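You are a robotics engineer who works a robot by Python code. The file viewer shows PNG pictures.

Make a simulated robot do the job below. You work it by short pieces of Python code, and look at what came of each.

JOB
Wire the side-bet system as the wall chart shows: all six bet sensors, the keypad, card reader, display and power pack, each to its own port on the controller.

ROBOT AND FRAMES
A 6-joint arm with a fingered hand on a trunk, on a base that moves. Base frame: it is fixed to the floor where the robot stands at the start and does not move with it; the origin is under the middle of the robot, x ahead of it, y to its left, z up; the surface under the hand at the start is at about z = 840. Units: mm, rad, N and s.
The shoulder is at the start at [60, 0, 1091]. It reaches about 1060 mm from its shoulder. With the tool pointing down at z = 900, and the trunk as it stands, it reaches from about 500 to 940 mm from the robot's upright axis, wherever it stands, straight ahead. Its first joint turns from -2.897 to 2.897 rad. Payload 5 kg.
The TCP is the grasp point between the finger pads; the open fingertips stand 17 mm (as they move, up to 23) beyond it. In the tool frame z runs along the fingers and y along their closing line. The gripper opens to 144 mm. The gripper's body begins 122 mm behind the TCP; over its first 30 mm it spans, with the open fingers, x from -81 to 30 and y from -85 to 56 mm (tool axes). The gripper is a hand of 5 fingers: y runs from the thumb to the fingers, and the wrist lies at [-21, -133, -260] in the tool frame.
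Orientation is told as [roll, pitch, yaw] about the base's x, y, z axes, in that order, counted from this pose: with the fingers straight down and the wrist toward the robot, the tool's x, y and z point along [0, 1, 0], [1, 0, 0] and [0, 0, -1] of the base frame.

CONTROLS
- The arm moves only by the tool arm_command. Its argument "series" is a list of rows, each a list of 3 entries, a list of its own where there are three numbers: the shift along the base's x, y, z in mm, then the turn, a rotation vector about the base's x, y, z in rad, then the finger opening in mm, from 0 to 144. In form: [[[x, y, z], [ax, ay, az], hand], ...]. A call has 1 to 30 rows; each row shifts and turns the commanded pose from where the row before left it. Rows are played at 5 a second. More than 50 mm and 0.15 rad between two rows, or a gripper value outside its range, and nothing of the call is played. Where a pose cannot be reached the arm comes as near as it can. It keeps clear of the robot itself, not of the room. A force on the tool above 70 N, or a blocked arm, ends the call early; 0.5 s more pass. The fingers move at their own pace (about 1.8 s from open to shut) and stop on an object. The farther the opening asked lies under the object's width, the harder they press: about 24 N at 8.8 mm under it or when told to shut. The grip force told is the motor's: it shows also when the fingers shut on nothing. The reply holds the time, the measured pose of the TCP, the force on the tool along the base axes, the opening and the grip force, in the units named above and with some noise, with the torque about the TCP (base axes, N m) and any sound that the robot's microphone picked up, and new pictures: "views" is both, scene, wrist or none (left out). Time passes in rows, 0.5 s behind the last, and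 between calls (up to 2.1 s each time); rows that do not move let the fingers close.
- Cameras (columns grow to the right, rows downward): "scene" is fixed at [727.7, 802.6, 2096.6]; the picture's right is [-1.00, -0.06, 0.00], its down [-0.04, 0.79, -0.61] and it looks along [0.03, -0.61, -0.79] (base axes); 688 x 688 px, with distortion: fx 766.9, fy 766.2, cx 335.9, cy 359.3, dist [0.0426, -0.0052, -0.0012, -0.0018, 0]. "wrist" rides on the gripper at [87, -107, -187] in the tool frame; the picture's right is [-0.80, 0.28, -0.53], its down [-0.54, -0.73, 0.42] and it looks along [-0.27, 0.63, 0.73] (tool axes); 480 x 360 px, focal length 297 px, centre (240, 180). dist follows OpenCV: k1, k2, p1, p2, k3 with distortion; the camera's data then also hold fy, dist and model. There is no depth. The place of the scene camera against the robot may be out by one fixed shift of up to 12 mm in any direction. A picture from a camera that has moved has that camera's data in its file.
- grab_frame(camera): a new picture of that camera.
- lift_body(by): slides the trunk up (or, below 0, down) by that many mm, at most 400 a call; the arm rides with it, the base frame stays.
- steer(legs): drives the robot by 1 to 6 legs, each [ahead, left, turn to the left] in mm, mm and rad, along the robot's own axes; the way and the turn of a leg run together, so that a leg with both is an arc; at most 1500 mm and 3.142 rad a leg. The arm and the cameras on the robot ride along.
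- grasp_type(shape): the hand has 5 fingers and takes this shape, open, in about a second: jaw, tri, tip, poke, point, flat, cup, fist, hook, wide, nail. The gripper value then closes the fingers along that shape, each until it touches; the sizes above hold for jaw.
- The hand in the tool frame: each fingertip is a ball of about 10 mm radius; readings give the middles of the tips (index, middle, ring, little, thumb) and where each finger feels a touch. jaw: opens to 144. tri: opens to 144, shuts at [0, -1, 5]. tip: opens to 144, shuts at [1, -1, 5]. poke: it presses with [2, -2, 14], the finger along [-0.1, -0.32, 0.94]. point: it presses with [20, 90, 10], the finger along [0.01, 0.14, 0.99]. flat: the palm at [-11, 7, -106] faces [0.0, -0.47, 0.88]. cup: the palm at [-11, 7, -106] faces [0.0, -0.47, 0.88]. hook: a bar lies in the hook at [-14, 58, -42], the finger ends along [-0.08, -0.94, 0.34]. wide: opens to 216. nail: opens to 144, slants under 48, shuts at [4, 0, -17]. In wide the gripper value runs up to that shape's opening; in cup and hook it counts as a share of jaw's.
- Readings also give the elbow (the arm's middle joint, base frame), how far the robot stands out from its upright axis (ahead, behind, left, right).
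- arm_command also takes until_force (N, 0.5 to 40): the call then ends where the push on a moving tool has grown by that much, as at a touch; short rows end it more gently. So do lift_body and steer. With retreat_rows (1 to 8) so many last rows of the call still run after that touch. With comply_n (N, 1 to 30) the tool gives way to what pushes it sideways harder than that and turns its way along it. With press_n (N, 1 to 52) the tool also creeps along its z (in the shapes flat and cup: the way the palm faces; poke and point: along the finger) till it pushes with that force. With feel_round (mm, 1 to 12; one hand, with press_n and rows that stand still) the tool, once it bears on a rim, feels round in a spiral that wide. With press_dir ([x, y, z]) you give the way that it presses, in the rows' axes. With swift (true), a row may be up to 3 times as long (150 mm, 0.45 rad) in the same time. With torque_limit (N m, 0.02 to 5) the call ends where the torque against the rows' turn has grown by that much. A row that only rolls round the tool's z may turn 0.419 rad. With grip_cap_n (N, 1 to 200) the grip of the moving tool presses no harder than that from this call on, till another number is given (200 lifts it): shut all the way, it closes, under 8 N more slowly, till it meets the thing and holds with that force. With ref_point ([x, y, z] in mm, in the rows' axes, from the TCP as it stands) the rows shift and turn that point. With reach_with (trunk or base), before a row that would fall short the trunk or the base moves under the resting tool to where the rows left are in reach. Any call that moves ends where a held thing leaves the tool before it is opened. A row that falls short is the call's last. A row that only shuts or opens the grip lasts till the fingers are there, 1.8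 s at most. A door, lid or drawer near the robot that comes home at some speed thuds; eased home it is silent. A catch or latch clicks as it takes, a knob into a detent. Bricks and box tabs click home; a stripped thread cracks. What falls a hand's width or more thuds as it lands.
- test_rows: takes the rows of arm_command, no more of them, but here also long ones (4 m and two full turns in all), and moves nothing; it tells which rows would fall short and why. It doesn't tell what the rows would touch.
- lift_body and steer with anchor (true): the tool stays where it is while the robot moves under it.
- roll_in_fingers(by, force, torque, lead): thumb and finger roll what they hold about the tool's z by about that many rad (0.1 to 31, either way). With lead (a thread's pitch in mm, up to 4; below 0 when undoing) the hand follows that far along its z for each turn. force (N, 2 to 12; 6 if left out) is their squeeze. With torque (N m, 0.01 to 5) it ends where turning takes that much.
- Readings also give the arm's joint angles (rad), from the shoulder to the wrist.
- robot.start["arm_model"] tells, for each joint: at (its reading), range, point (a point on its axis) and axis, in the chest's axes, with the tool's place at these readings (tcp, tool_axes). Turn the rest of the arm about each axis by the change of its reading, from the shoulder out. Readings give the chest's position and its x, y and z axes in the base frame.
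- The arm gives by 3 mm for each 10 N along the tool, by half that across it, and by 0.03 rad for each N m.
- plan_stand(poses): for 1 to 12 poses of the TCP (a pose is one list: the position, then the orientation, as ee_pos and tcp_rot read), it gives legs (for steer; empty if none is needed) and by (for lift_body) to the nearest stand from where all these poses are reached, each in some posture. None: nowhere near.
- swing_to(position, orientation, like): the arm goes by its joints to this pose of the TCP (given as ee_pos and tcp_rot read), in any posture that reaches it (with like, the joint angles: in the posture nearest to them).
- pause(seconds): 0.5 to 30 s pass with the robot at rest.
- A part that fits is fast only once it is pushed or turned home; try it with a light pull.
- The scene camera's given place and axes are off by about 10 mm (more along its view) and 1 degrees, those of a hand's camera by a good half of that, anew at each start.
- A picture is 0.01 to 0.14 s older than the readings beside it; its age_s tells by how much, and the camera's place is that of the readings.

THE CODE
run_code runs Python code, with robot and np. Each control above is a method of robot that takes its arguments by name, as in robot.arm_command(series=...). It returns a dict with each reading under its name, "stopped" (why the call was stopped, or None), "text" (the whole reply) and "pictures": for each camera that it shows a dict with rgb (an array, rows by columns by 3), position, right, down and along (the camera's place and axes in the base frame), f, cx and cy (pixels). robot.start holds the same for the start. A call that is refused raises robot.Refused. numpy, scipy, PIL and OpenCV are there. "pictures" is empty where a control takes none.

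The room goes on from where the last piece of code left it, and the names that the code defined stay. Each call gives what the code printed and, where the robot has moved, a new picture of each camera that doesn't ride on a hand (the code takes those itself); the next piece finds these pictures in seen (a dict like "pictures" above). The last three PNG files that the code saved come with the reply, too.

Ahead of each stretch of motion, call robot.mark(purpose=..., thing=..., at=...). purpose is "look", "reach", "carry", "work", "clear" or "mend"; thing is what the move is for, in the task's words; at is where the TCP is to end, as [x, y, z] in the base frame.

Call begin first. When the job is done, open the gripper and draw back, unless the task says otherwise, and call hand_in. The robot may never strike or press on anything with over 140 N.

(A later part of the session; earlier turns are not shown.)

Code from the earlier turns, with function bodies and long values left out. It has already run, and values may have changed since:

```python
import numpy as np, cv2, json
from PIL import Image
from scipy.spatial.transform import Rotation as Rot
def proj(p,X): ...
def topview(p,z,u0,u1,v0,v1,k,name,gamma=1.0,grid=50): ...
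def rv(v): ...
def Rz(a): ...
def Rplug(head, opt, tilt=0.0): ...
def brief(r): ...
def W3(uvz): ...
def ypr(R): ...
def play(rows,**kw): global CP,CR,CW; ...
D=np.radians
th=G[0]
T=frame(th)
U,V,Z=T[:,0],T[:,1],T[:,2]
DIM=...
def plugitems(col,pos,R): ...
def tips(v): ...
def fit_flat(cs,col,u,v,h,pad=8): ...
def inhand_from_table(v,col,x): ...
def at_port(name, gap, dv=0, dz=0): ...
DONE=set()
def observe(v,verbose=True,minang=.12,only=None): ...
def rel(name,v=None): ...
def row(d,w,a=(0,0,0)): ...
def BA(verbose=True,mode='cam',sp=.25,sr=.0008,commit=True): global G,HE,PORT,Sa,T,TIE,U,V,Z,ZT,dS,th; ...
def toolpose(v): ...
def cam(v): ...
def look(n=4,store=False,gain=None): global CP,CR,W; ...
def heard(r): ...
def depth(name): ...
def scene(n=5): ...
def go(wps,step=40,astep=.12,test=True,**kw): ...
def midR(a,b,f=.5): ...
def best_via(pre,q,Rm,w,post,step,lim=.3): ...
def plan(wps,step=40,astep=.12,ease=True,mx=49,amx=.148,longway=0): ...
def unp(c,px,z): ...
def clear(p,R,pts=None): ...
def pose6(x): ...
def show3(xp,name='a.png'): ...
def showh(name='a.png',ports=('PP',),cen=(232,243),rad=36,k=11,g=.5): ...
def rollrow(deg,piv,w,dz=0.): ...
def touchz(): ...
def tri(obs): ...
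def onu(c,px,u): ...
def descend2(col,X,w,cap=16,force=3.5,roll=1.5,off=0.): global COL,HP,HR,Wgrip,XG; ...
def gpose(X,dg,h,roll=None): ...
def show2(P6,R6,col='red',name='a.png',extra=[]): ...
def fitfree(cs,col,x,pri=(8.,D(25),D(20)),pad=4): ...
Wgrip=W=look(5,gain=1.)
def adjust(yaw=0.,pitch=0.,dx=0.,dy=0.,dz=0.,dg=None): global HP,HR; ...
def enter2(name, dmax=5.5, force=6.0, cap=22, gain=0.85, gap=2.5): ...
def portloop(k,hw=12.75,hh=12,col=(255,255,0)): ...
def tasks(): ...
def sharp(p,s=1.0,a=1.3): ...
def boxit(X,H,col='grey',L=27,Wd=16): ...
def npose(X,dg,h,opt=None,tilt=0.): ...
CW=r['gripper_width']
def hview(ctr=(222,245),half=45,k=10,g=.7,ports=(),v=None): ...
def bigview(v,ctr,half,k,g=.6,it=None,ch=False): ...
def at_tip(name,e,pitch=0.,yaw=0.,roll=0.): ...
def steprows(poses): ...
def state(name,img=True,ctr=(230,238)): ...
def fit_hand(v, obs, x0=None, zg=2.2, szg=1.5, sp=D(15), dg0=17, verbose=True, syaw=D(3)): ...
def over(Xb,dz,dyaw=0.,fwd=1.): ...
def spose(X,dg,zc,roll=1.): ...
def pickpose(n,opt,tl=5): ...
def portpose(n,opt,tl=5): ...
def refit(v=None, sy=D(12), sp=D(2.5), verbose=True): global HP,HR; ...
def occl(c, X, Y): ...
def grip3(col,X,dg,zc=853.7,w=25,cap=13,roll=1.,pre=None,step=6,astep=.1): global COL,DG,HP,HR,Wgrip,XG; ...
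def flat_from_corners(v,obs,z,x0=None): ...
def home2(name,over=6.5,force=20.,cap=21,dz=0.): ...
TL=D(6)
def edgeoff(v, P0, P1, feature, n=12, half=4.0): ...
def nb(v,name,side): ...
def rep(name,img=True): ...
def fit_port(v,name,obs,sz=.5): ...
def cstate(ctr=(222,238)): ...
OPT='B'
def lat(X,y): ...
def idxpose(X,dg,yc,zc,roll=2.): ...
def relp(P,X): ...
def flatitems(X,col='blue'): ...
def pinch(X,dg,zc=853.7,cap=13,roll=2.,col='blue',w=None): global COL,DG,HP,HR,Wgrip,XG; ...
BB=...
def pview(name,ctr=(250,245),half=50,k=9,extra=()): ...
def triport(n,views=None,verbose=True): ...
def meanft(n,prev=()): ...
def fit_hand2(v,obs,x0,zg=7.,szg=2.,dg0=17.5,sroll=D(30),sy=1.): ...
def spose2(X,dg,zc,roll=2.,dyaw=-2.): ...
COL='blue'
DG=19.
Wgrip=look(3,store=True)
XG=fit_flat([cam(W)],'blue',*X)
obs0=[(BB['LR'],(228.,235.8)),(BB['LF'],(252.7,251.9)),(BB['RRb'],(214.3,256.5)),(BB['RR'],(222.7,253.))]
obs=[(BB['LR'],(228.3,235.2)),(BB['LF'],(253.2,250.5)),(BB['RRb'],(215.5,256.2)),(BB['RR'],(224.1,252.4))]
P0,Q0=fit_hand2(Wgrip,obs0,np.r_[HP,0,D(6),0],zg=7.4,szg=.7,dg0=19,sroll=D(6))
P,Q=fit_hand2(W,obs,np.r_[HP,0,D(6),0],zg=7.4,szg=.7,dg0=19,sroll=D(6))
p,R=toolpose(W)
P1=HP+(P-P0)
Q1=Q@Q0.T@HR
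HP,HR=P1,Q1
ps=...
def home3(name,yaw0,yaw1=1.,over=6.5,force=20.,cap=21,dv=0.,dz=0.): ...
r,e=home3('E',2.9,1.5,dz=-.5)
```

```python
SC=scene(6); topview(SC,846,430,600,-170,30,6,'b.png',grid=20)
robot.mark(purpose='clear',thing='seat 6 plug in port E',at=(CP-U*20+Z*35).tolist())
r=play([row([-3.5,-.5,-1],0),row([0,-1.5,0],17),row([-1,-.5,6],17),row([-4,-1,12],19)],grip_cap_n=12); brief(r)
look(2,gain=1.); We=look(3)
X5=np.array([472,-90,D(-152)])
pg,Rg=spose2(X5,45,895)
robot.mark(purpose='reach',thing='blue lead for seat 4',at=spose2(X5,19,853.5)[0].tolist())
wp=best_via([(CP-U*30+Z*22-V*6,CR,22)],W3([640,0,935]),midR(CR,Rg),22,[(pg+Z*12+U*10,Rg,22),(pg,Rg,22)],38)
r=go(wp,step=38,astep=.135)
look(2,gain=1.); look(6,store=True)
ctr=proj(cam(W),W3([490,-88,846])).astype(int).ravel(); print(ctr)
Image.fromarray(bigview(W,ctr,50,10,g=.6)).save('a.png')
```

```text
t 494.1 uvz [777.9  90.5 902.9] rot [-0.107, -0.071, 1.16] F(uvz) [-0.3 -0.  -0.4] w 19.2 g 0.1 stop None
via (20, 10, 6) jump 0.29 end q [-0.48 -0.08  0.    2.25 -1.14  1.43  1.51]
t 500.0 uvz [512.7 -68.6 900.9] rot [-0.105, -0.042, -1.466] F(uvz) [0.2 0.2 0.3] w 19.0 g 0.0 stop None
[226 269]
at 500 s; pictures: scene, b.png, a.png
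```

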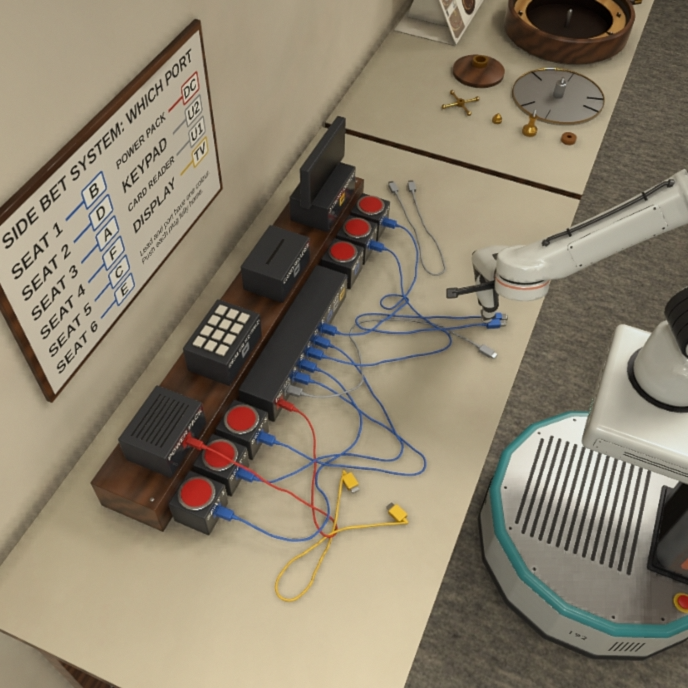

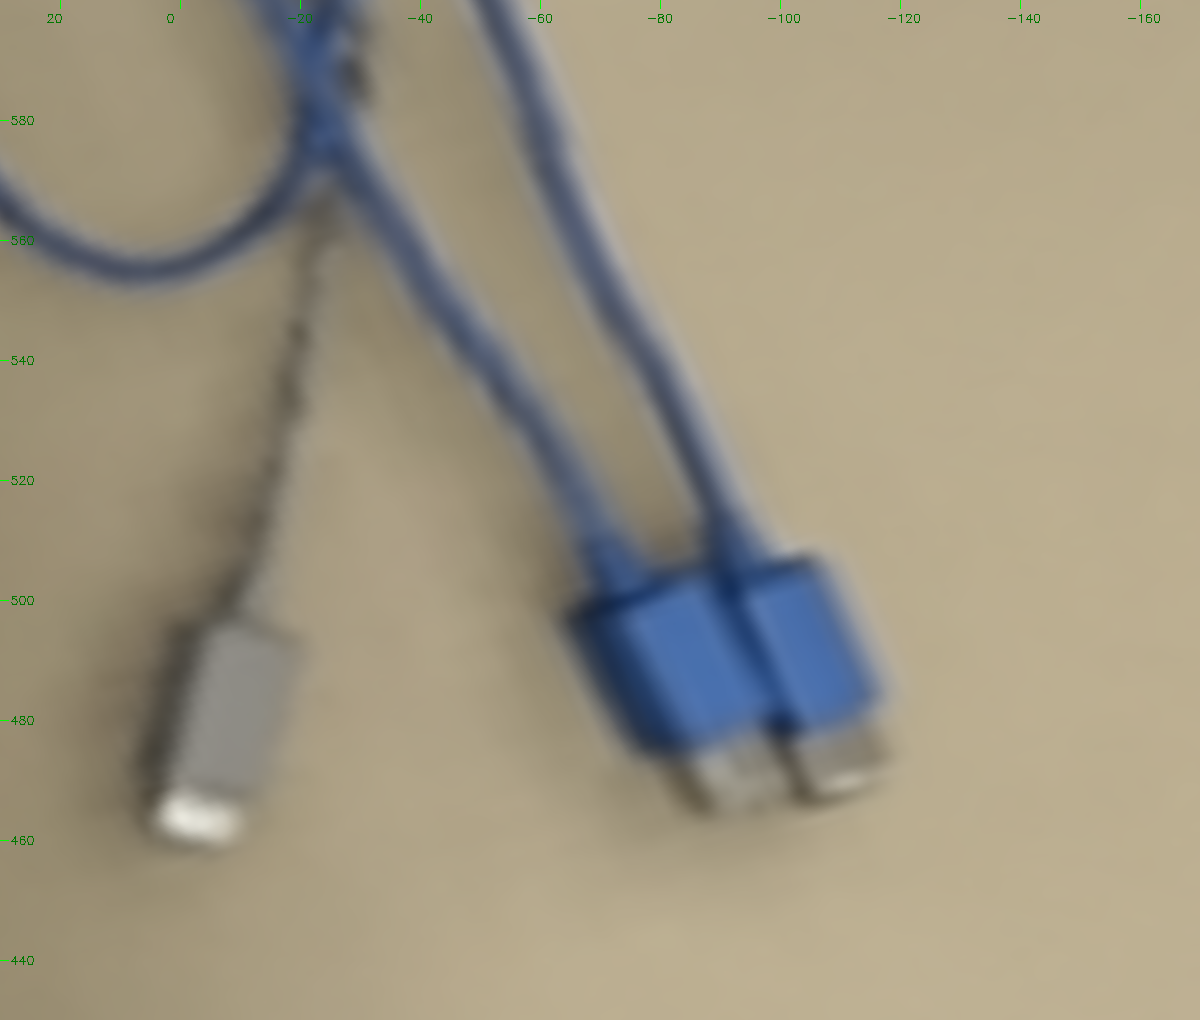

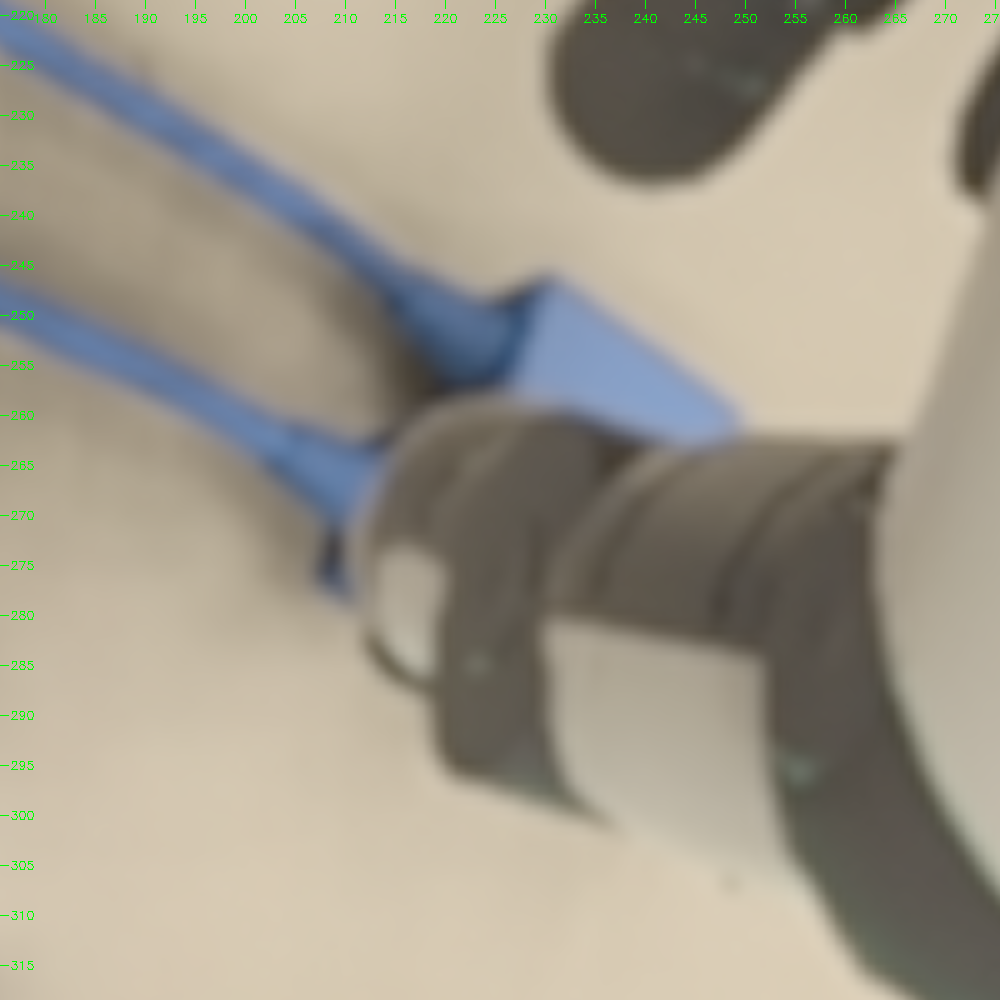

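```python
c=cam(W)
X5b,res=flat_from_corners(W,[(BB['LR'],(230.6,245.6)),(BB['LF'],(250.2,259.6))],846.5,[478,-103,D(-152)]); print(X5b[:2].round(1),np.degrees(X5b[2]).round(1),res.round(1))
X5a=lat(X5b,-15.8); print(X5a[:2].round(1))
for nm,px,z in[('RRb a',(207.2,277),841.1),('lead b',(180,223),843),('lead b',(190,229),843),('lead b',(205,238.5),843.5),('neck b',(216,247.3),845.5),('lead a',(180,250.5),843),('lead a',(195,258),843.5),('neck a',(203,263),845.5)]:
    print(nm,relp(W3(unp(c,px,z)),X5a))
print(relp(tips(W),X5a),W['read']['fingertips'][0::4])
```

```text
[ 478.3 -107.8] -154.2 [-0.3 -0.1  0.3  0.1]
[471.5 -93.5]
RRb a [[-33.1 -11.1 841.1]]
lead b [[-79.6  17.6 843. ]]
lead b [[-68.4  18.3 843. ]]
lead b [[-50.8  18.7 843.5]]
neck b [[-37.6  16.5 845.5]]
lead a [[-68.4  -4.8 843. ]]
lead a [[-52.6  -3.3 843.5]]
neck a [[-44.3  -4.2 845.5]]
[[-47.6  16.8 895.4]
 [-47.7 -26.5 895.3]] [[-0.2, 20.8, 6.8], [0.2, -22.5, 5.1]]
at 500 s; pictures: none, as the robot has not moved
```

```python
F5=X5a.copy(); F5[2]=D(-153.5)
def idxat(Fr,x,y,z,fi,dyaw=0.):
    R=Rplug(Fr[2]+D(dyaw),OPT,TL)@rv([-D(2),0,0]); Y=lat(Fr,y); return W3([Y[0]+x*np.cos(Fr[2]),Y[1]+x*np.sin(Fr[2]),z])-R@np.array(fi),R
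fi=[.8,23.7,5.2]
wp=[(*idxat(X5a,-52,7.5,868,fi),27),(*idxat(X5a,-52,7.5,858,fi),27)]
rows,_=plan(wp,14,ease=False); r=play(rows); brief(r)
look(2,gain=1.); print(relp(tips(W),X5a).tolist(),W['read']['fingertips'][0::4]); fi=np.array(W['read']['fingertips'][0])*.5+np.array(fi)*.5
ps=[idxat(X5a,*q,fi) for q in[(-52,8,855.2),(-49,16,855),(-43,25,855),(-34,24.5,855),(-25,21,855)]]
rows=steprows(ps)
for rw in rows: rw[2]=27.
r=play(rows,until_force=4); brief(r)
look(2,gain=1.); look(4); print(relp(tips(W),X5a).tolist(),touchz())
Xa=fit_flat([cam(W)],'blue',*(lat(X5a,-3.7)-np.r_[5*np.cos(X5a[2]),5*np.sin(X5a[2]),0])); print(Xa[:2].round(1),np.degrees(Xa[2]).round(1),relp(tips(W),Xa).tolist())
Image.fromarray(np.hstack([bigview(W,(238,238),56,8,g=.6),bigview(W,(238,238),56,8,g=.6,it=flatitems(Xa))])).save('a.png')
```

```text
t 501.0 uvz [510.3 -55.1 862.7] rot [-0.111, -0.034, -1.475] F(uvz) [0.2 0.4 0. ] w 23.0 g 0.0 stop None
[[-51.8, 4.3, 857.0], [-50.2, -42.6, 856.6]] [[1.1, 21.6, 5.9], [-0.6, -25.3, 4.9]]
t 503.9 uvz [492.4 -80.8 859.3] rot [-0.099, -0.035, -1.477] F(uvz) [ 0.2 -0.2  3.7] w 24.0 g 0.0 stop None
[[-24.6, 19.6, 853.8], [-24.0, -26.1, 853.9]] [array([482.8, -53.8, 839.5])]
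[473.8 -92.7] -147.8 [[-19.8, 21.7, 853.8], [-24.3, -23.8, 853.9]]
at 504 s; pictures: scene, a.png
```

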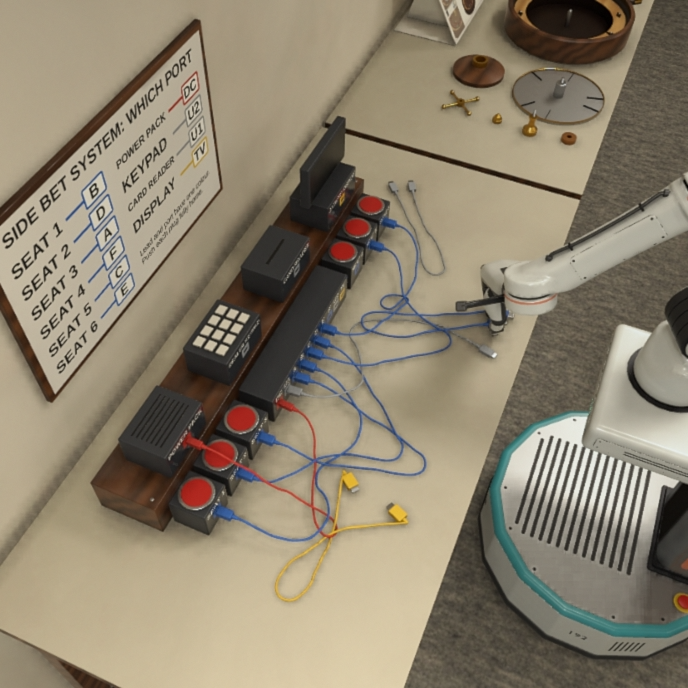

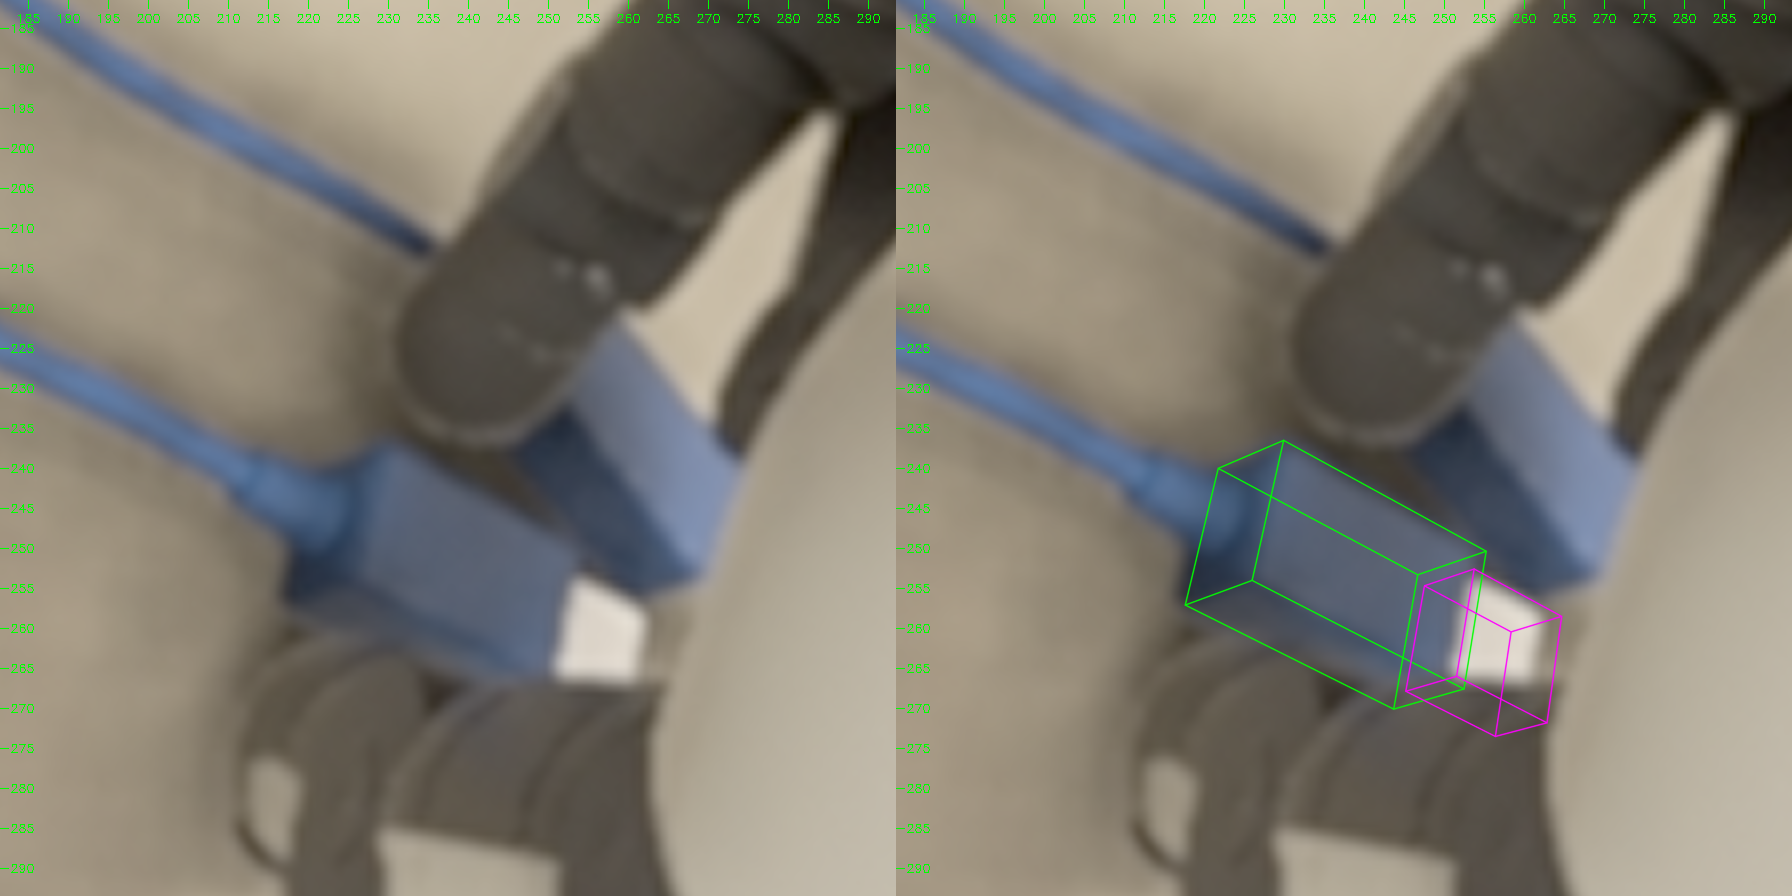

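```python
def pinch2(X,dg,zc=853.6,cap=10,col='blue',w=None):
    global COL,DG,Wgrip,XG,HP,HR
    COL=col; DG=dg; pg,Rg=spose2(X,dg,zc); d=(pg-CP)@T; a=Rot.from_matrix(Rg@CR.T).as_rotvec()@T; print('shift',d.round(1),np.degrees(a).round(1))
    r=play([row(d,w or CW-4,a),row([0,0,0],0)],grip_cap_n=cap); brief(r)
    if r['grip_force']<.5*cap: r=play([row([0,0,0],0)],grip_cap_n=cap); brief(r)
    look(1,gain=1.); Wgrip=look(4,store=True); XG=fit_flat([cam(W)],col,*X); HP,HR=inhand_from_table(W,col,XG)
    print('before',X[:2].round(1),np.degrees(X[2]).round(1),'after',XG[:2].round(1),np.degrees(XG[2]).round(1),'HP',HP.round(1),'yaw in hand',np.degrees(HR[1,0]).round(1))
    print(relp(tips(W),XG).tolist(),touchz(),W['read']['fingertips'][0::4])
    ctr=(218,243) if OPT=='A' else (240,246)
    Image.fromarray(np.hstack([bigview(W,ctr,32,13,g=.55),bigview(W,ctr,32,13,g=.55,it=flatitems(XG,col))])).save('a.png'); return r
r=pinch2(Xa,21,zc=854.3)
```

```text
shift [-0.  -1.1  0.1] [-0.2  0.2  4.7]
t 505.3 uvz [493.1 -81.8 859.6] rot [-0.11, -0.03, -1.392] F(uvz) [-0.4  0.1  0.7] w 9.6 g 9.9 stop None
before [473.8 -92.7] -147.8 after [476.5 -91.7] -146.4 HP [-18.1   0.2  14.9] yaw in hand 3.0
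[[-20.4, 14.9, 853.5], [-20.1, -17.4, 854.8]] [array([495.5, -87.7, 854.1]), array([487.8, -72.7, 853.4])] [[2.2, 14.2, 6.1], [-0.1, -18.0, 4.0]]
at 505 s; pictures: scene, a.png
```

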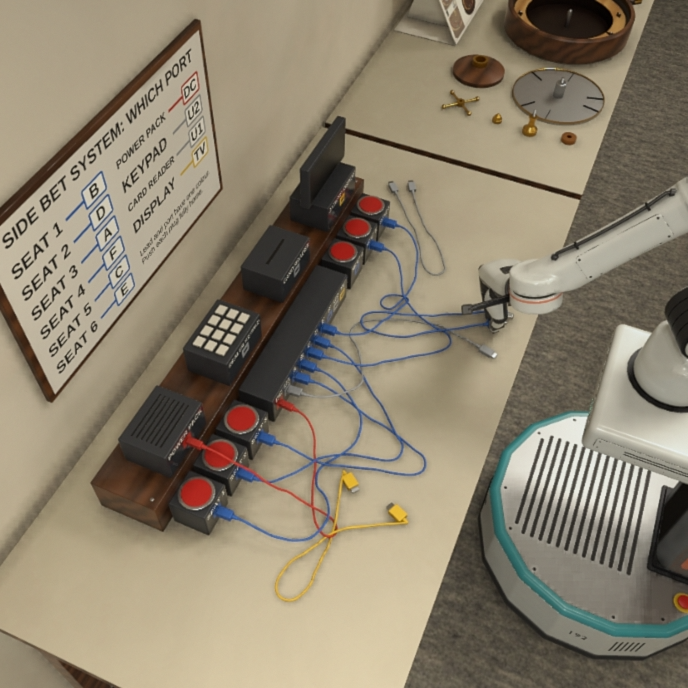

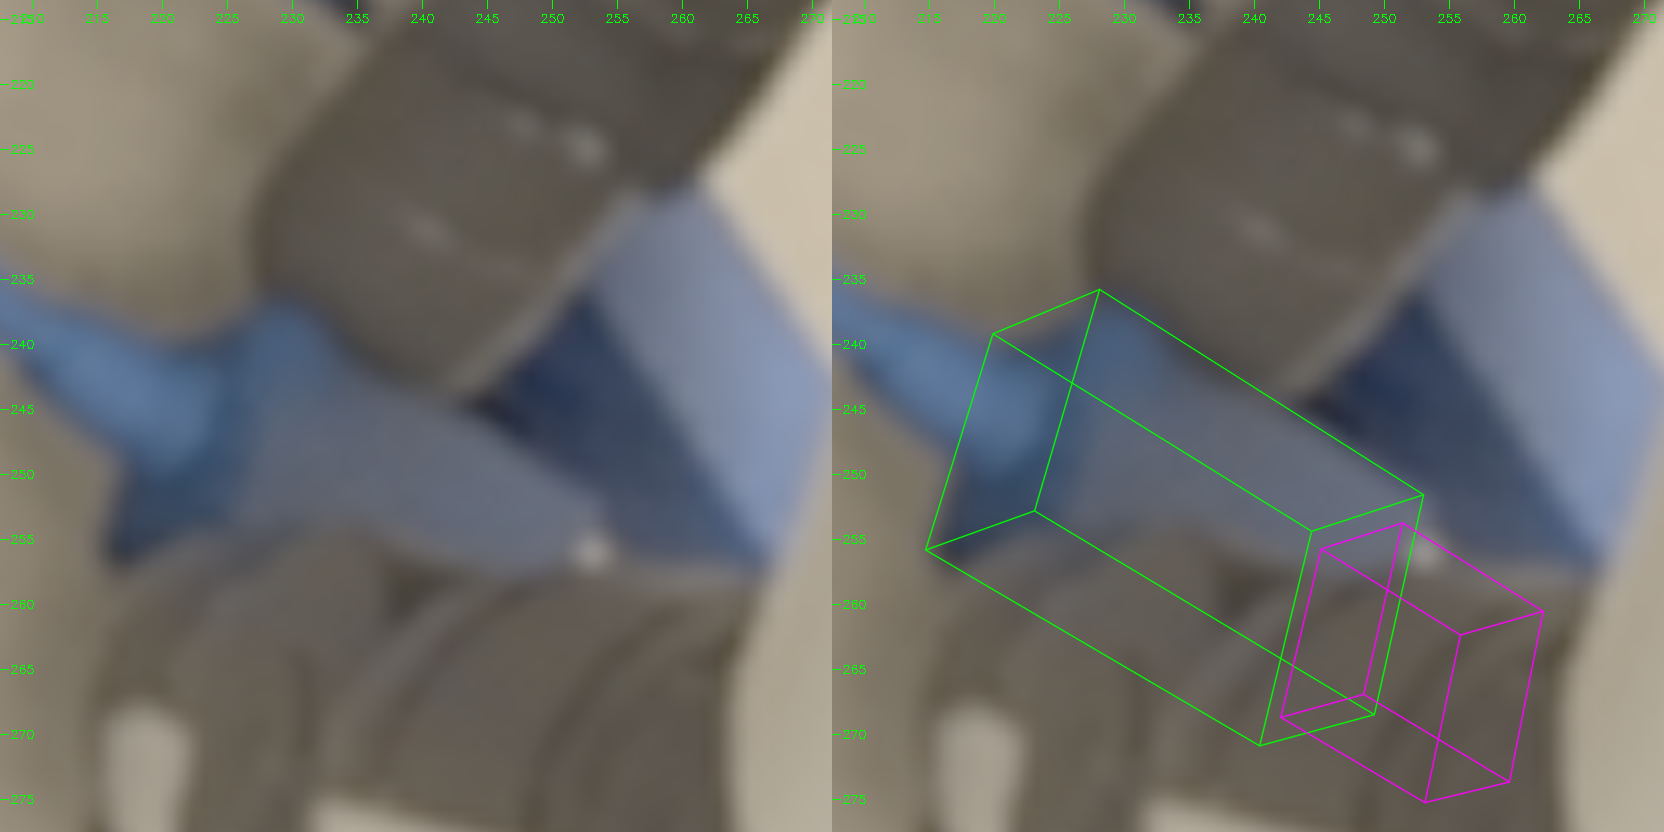

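```python
obs0=[(BB['LR'],(229.,235.9)),(BB['LF'],(254.,251.7)),(BB['RRb'],(215.1,256.6)),(BB['RR'],(223.7,253.))]
x,res=flat_from_corners(W,obs0,846.5,XG); HP,HR=inhand_from_table(W,'blue',x); print(HP.round(1),np.degrees(HR[1,0]).round(1),res.round(1)); DG=20.5
P0,Q0=fit_hand2(Wgrip,obs0,np.r_[HP,0,D(6),0],zg=7.6,szg=.7,dg0=DG,sroll=D(6))
pe,Re=at_tip('S4',[-6,0,0])
robot.mark(purpose='carry',thing='blue lead to the seat 4 sensor',at=at_port('S4',-12)[0].tolist())
wp=best_via([(CP+Z*24+U*4,CR,0)],W3([620,-105,915]),midR(CR,Re),0,[(pe-U*28+Z*8,Re,0),(pe,Re,0)],36)
r=go(wp,step=36,astep=.135,grip_cap_n=10)
look(1,gain=1.); look(4,store=True); observe(W); e=rel('S4',W); print(W['read']['fingertips'][0::4])
def cmp3(extra=(),ctr=(236,246)):
    p,R=toolpose(W); it=plugitems(COL,p+R@HP,R@HR)+list(extra)
    Image.fromarray(np.hstack([bigview(Wgrip,ctr,26,11,g=.5),bigview(W,ctr,26,11,g=.5),bigview(W,ctr,26,11,g=.5,it=it)])).save('a.png')
cmp3()
```

```text
[-18.9   0.5  15. ] 3.5 [-0.4  0.5 -0.5  0.1  0.6 -0.6  0.2  0.1]
HP [-18.8   0.3  14.3] yaw,pitch,roll [ 3.3  5.3 -1.1] +- [1.  1.6 2.2] [0.4 0.5 0.8] res [-1.   0.9 -0.3  0.2  1.2 -1.1 -0.   0.1  0.  -0.3  0.2 -0.1 -0.2]
via (30, 25, 12) jump 0.27 end q [ 0.18  0.62  0.    1.34  0.29  1.49 -2.42]
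t 511.2 uvz [761.7 -86.4 884.8] rot [-0.101, -0.03, 1.149] F(uvz) [-0.6  0.4 -0.1] w 9.7 g 9.5 stop None
b3 [ 0.4 -0.4 25.6] 0.08 | KP [-0.4 -0.4  2.5] 0.08
tip-port uvz [-5.19 -1.46 -2.1 ] roll,pitch,yaw [ 0.05  0.52 -0.3 ]
[[2.2, 14.2, 6.1], [1.2, -18.2, 3.2]]
at 511 s; pictures: scene, a.png
```

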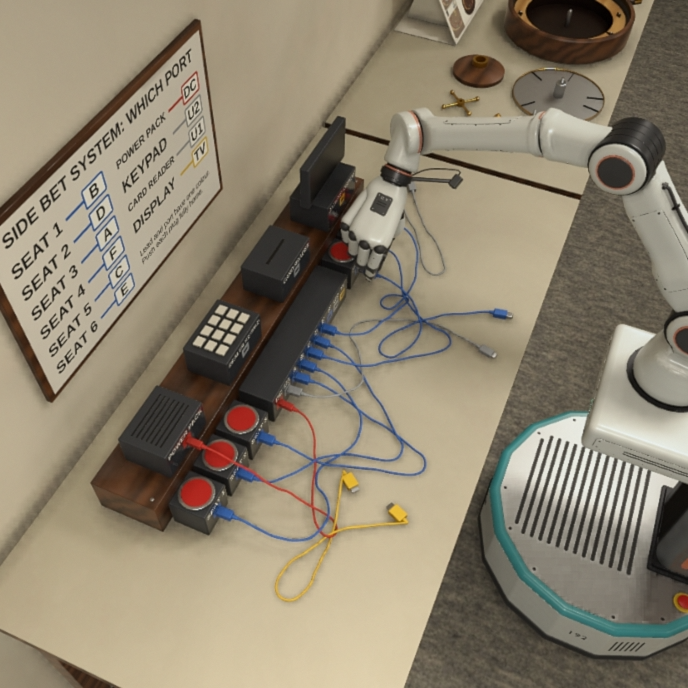

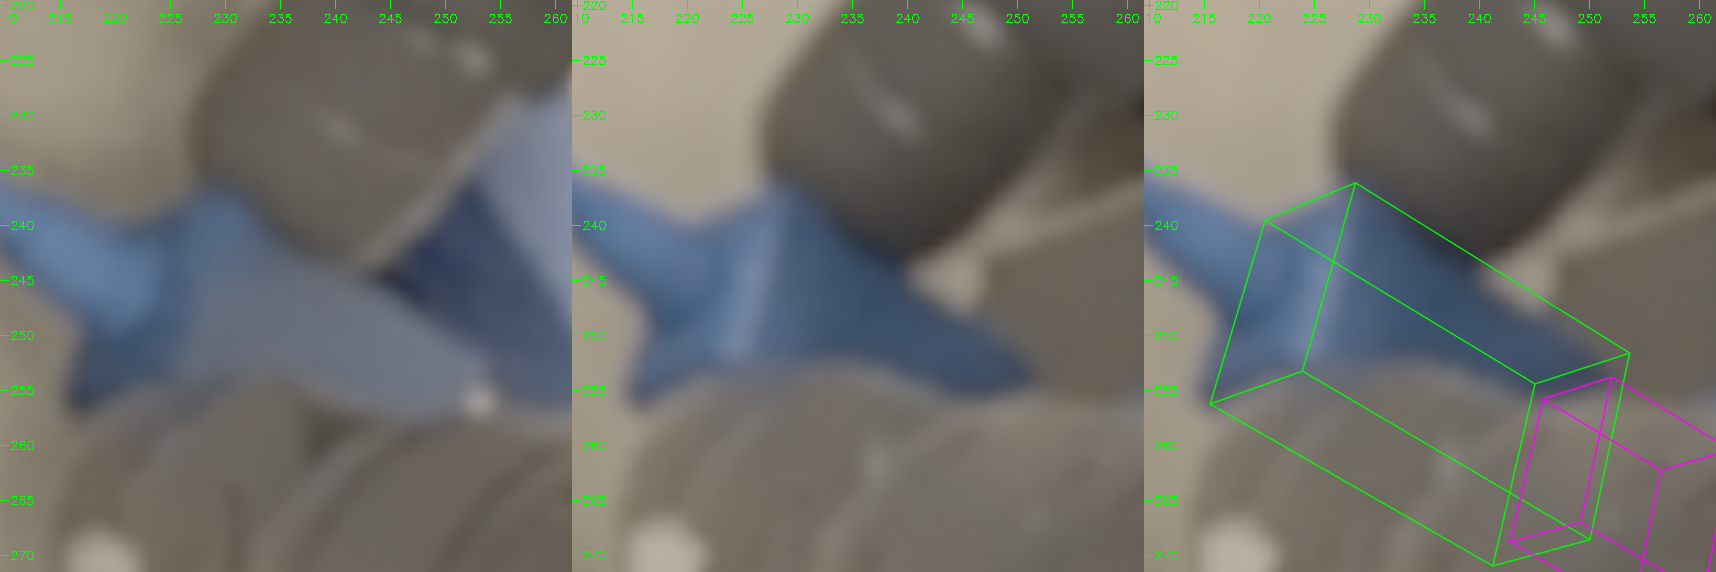

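```python
Image.fromarray(np.vstack([np.hstack([bigview(Wgrip,(235,246),24,18,g=.5),bigview(W,(235,246),24,18,g=.5)]),np.hstack([bigview(Wgrip,(235,246),24,18,ch=True),bigview(W,(235,246),24,18,ch=True)])])).save('a.png')
```

```text
at 511 s; pictures: a.png
```

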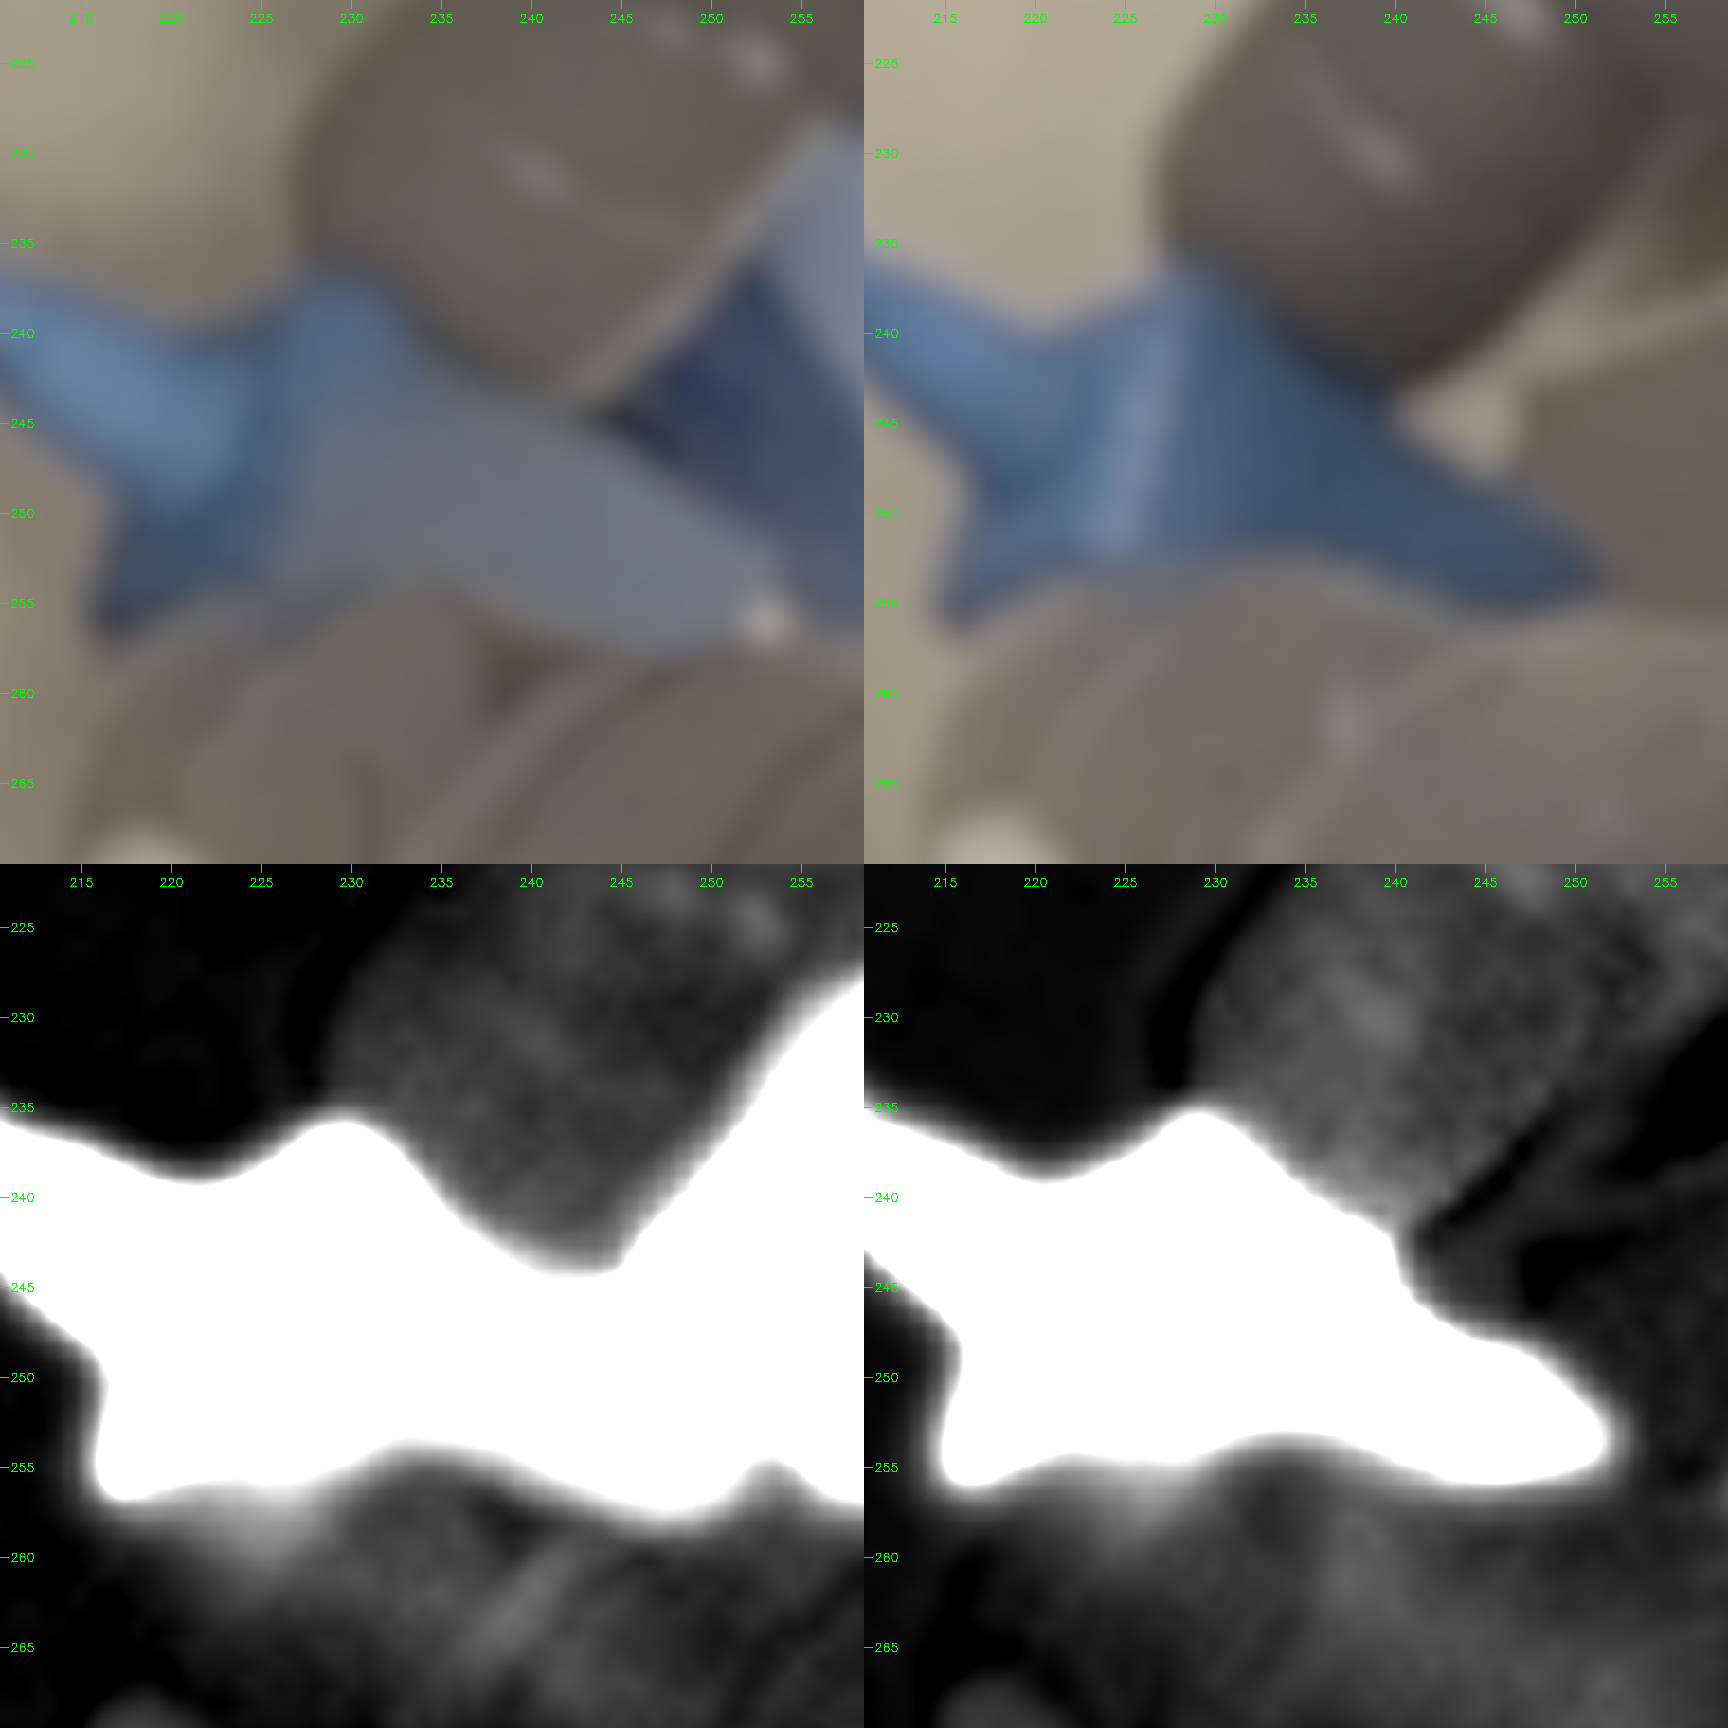

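```python
obs=[(BB['LR'],(228.5,235.3)),(BB['LF'],(252.3,252.7)),(BB['RRb'],(214.2,256.4)),(BB['RR'],(223.1,252.7))]
def diffpose(obs,name,zg=7.6):
    P,Q=fit_hand2(W,obs,np.r_[HP,0,D(6),0],zg=zg,szg=.7,dg0=DG,sroll=D(6)); p,R=toolpose(W)
    print('abs ',((p+R@(P+Q[:,0]*DIM[COL]['tl'])-PORT[name])@T).round(1),np.degrees(Rot.from_matrix(Rz(-th)@R@Q).as_rotvec()).round(1))
    P1=HP+(P-P0); Q1=Q@Q0.T@HR
    print('diff',((p+R@(P1+Q1[:,0]*DIM[COL]['tl'])-PORT[name])@T).round(1),np.degrees(Rot.from_matrix(Rz(-th)@R@Q1).as_rotvec()).round(1))
    return (P+P1)/2,rv(Rot.from_matrix(Q1@Q.T).as_rotvec()/2)@Q
P1,Q1=diffpose(obs,'S4')
```

```text
HP [-17.8  -0.8  14.9] yaw,pitch,roll [ 2.   7.7 -2.8] +- [1.  1.5 2.2] [0.4 0.5 0.8] res [-0.9  1.7  0.1 -0.1  0.8 -1.4  0.1 -0.2 -0.5 -0.1  0.3  0.3 -0.5]
abs  [-6.3 -3.  -2.5] [-1.3  1.9 -1.8]
diff [-6.3 -2.7 -3.4] [-1.5  3.  -1.6]
at 511 s; pictures: none, as the robot has not moved
```

```python
HP,HR=P1,Q1
robot.mark(purpose='work',thing='push the blue plug into the seat 4 sensor',at=at_port('S4',-12)[0].tolist())
r=play(steprows([at_tip('S4',[-3.5,0,-.2],pitch=.5)]),grip_cap_n=11); brief(r)
look(1,gain=1.); e=rel('S4',W)
def enter2(name,yaw=0.,pitch=0.,dv=0.,dz=-.3,force=6.5,cap=14,gain=.7,dmax=6.):
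    e=depth(name); cv_,cz=e[1]+gain*(dv-e[1]),e[2]+gain*(dz-e[2])
    ps=[at_tip(name,[x,cv_,cz],yaw=yaw,pitch=pitch) for x in(min(e[0]+.8,-2.),-.5,1.8,4,dmax)]
    r=play(steprows(ps),until_force=force,grip_cap_n=cap); brief(r)
    look(1,gain=1.); look(3); e=rel(name,W); print(W['read']['fingertips'][0::4],(tips(W)@T).round(1).tolist(),touchz(),(np.array(r['torque'])@T).round(2)); return r,e
r,e=enter2('S4',pitch=.5); pview('S4',(242,244),34,13)
```

```text
t 512.5 uvz [764.  -83.6 887.6] rot [-0.14, -0.061, 1.182] F(uvz) [ 0.6  0.  -0.7] w 9.4 g 11.1 stop None
tip-port uvz [-3.72  0.09  1.24] roll,pitch,yaw [0.22 0.17 0.08]
t 513.9 uvz [771.4 -86.8 887.5] rot [-0.128, -0.057, 1.182] F(uvz) [-3.8  1.  -0.1] w 8.9 g 13.7 stop None
tip-port uvz [ 3.37 -1.24  0.31] roll,pitch,yaw [0.07 0.88 0.17]
[[2.2, 14.1, 6.2], [1.5, -17.5, 4.0]] [[770.0, -72.1, 881.6], [769.3, -103.8, 882.1]] [array([769.7, -79. , 880.9]), array([770.3, -95.5, 882. ])] [0.02 0.02 0.04]
at 514 s; pictures: scene, a.png
```

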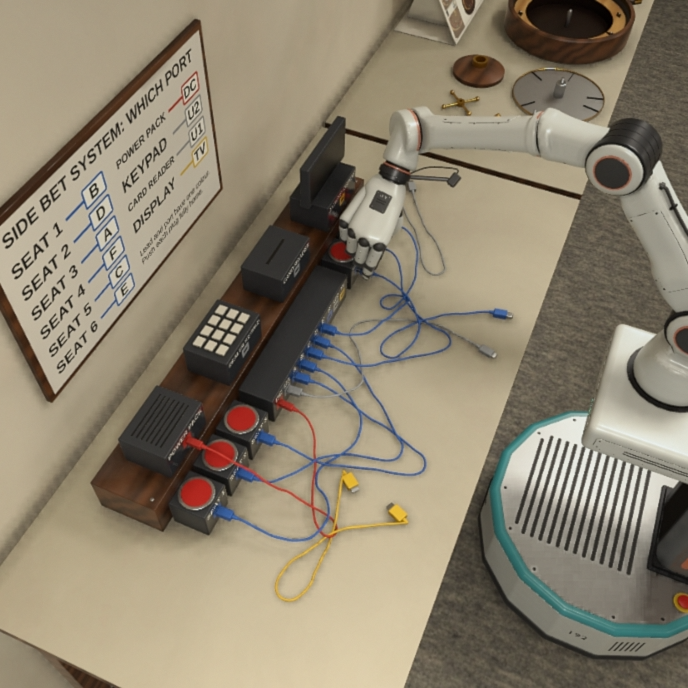

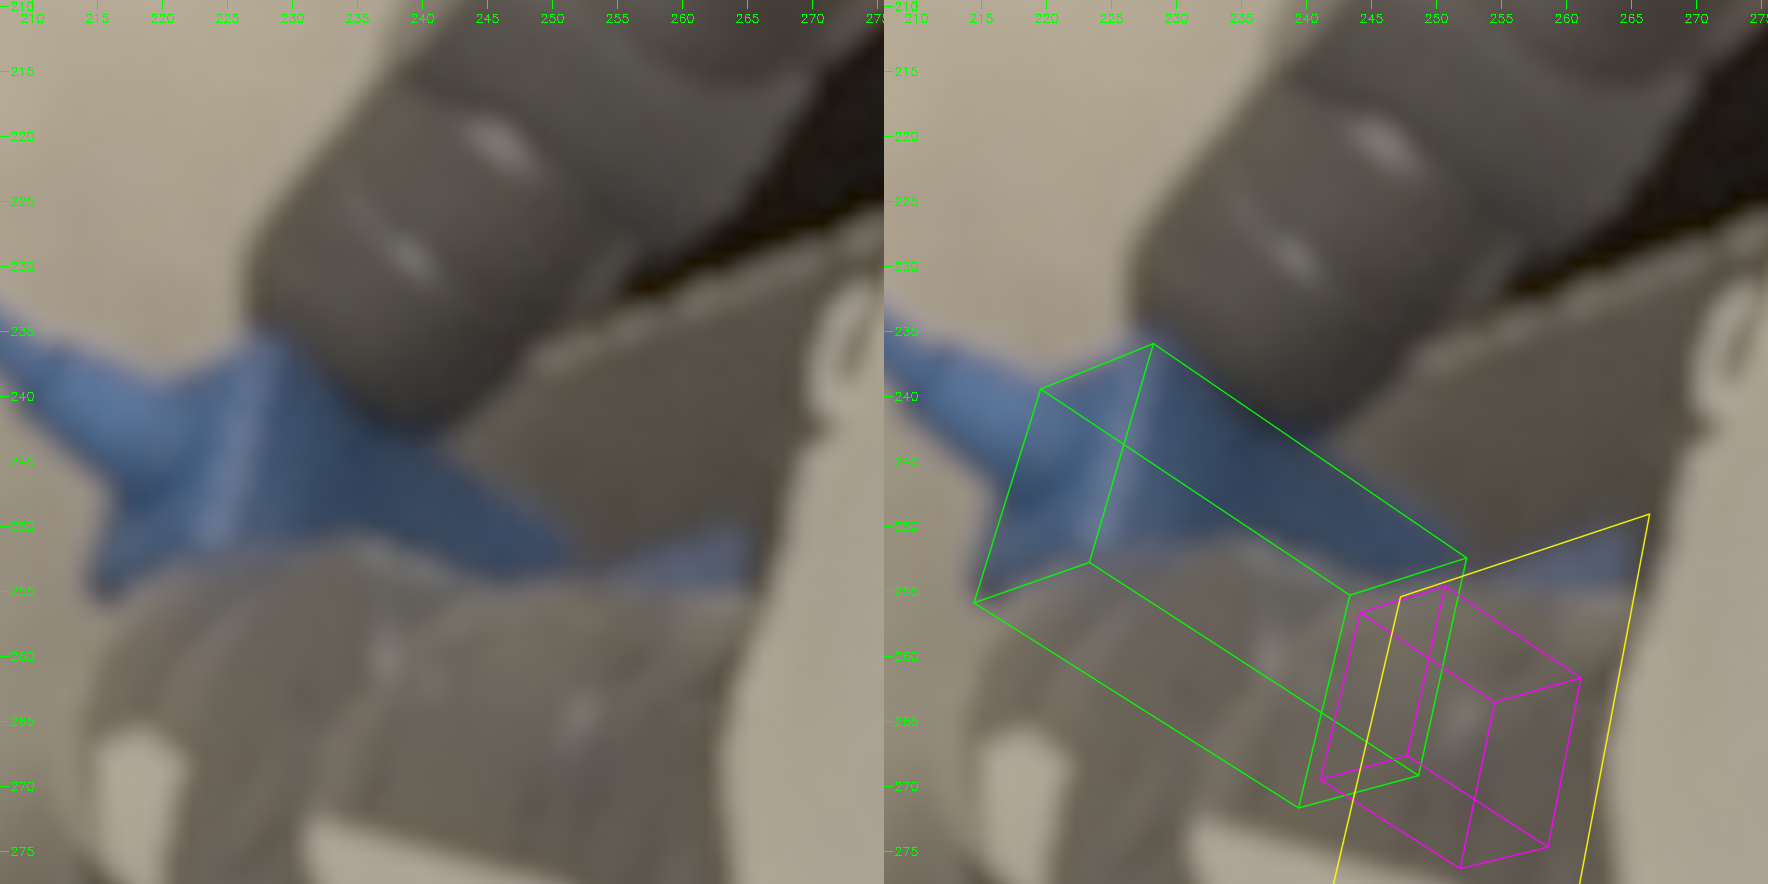

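```python
def feed(name,yaw0=0.,yaw1=0.,dv=0.,dz=0.,cap=21):
    e0=depth(name)
    if e0[0]<4.5:
        r=play([row([1.8,(dv-e0[1])*.3,0],0),row([1.8,(dv-e0[1])*.3,0],0)],until_force=5,grip_cap_n=15); brief(r); look(2,gain=1.); e=depth(name); print('fed',e.round(1))
        if r['stopped'] or e[0]<e0[0]+1.8: return r,e
    return home3(name,yaw0,yaw1,dv=dv,dz=dz,cap=cap)
r,e=feed('S4',dv=-.5); pview('S4',(242,244),34,13)
```

```text
t 514.6 uvz [774.5 -84.8 886.8] rot [-0.128, -0.057, 1.182] F(uvz) [-7.2  0.5  1.3] w 8.8 g 15.0 stop None
fed [ 6.8  0.2 -0.3]
t 516.0 uvz [781.7 -83.5 886.1] rot [-0.136, -0.058, 1.183] F(uvz) [-19.2   0.6   3.5] w 9.4 g 20.5 stop None
depth [13.8  1.6 -0.8] ['heard: snap'] [[0.5, 12.9, 5.9], [2.1, -16.9, 4.1]] [array([781.4, -76.8, 880.8]), array([779.8, -92.7, 880.7])]
at 516 s; pictures: scene, a.png
```

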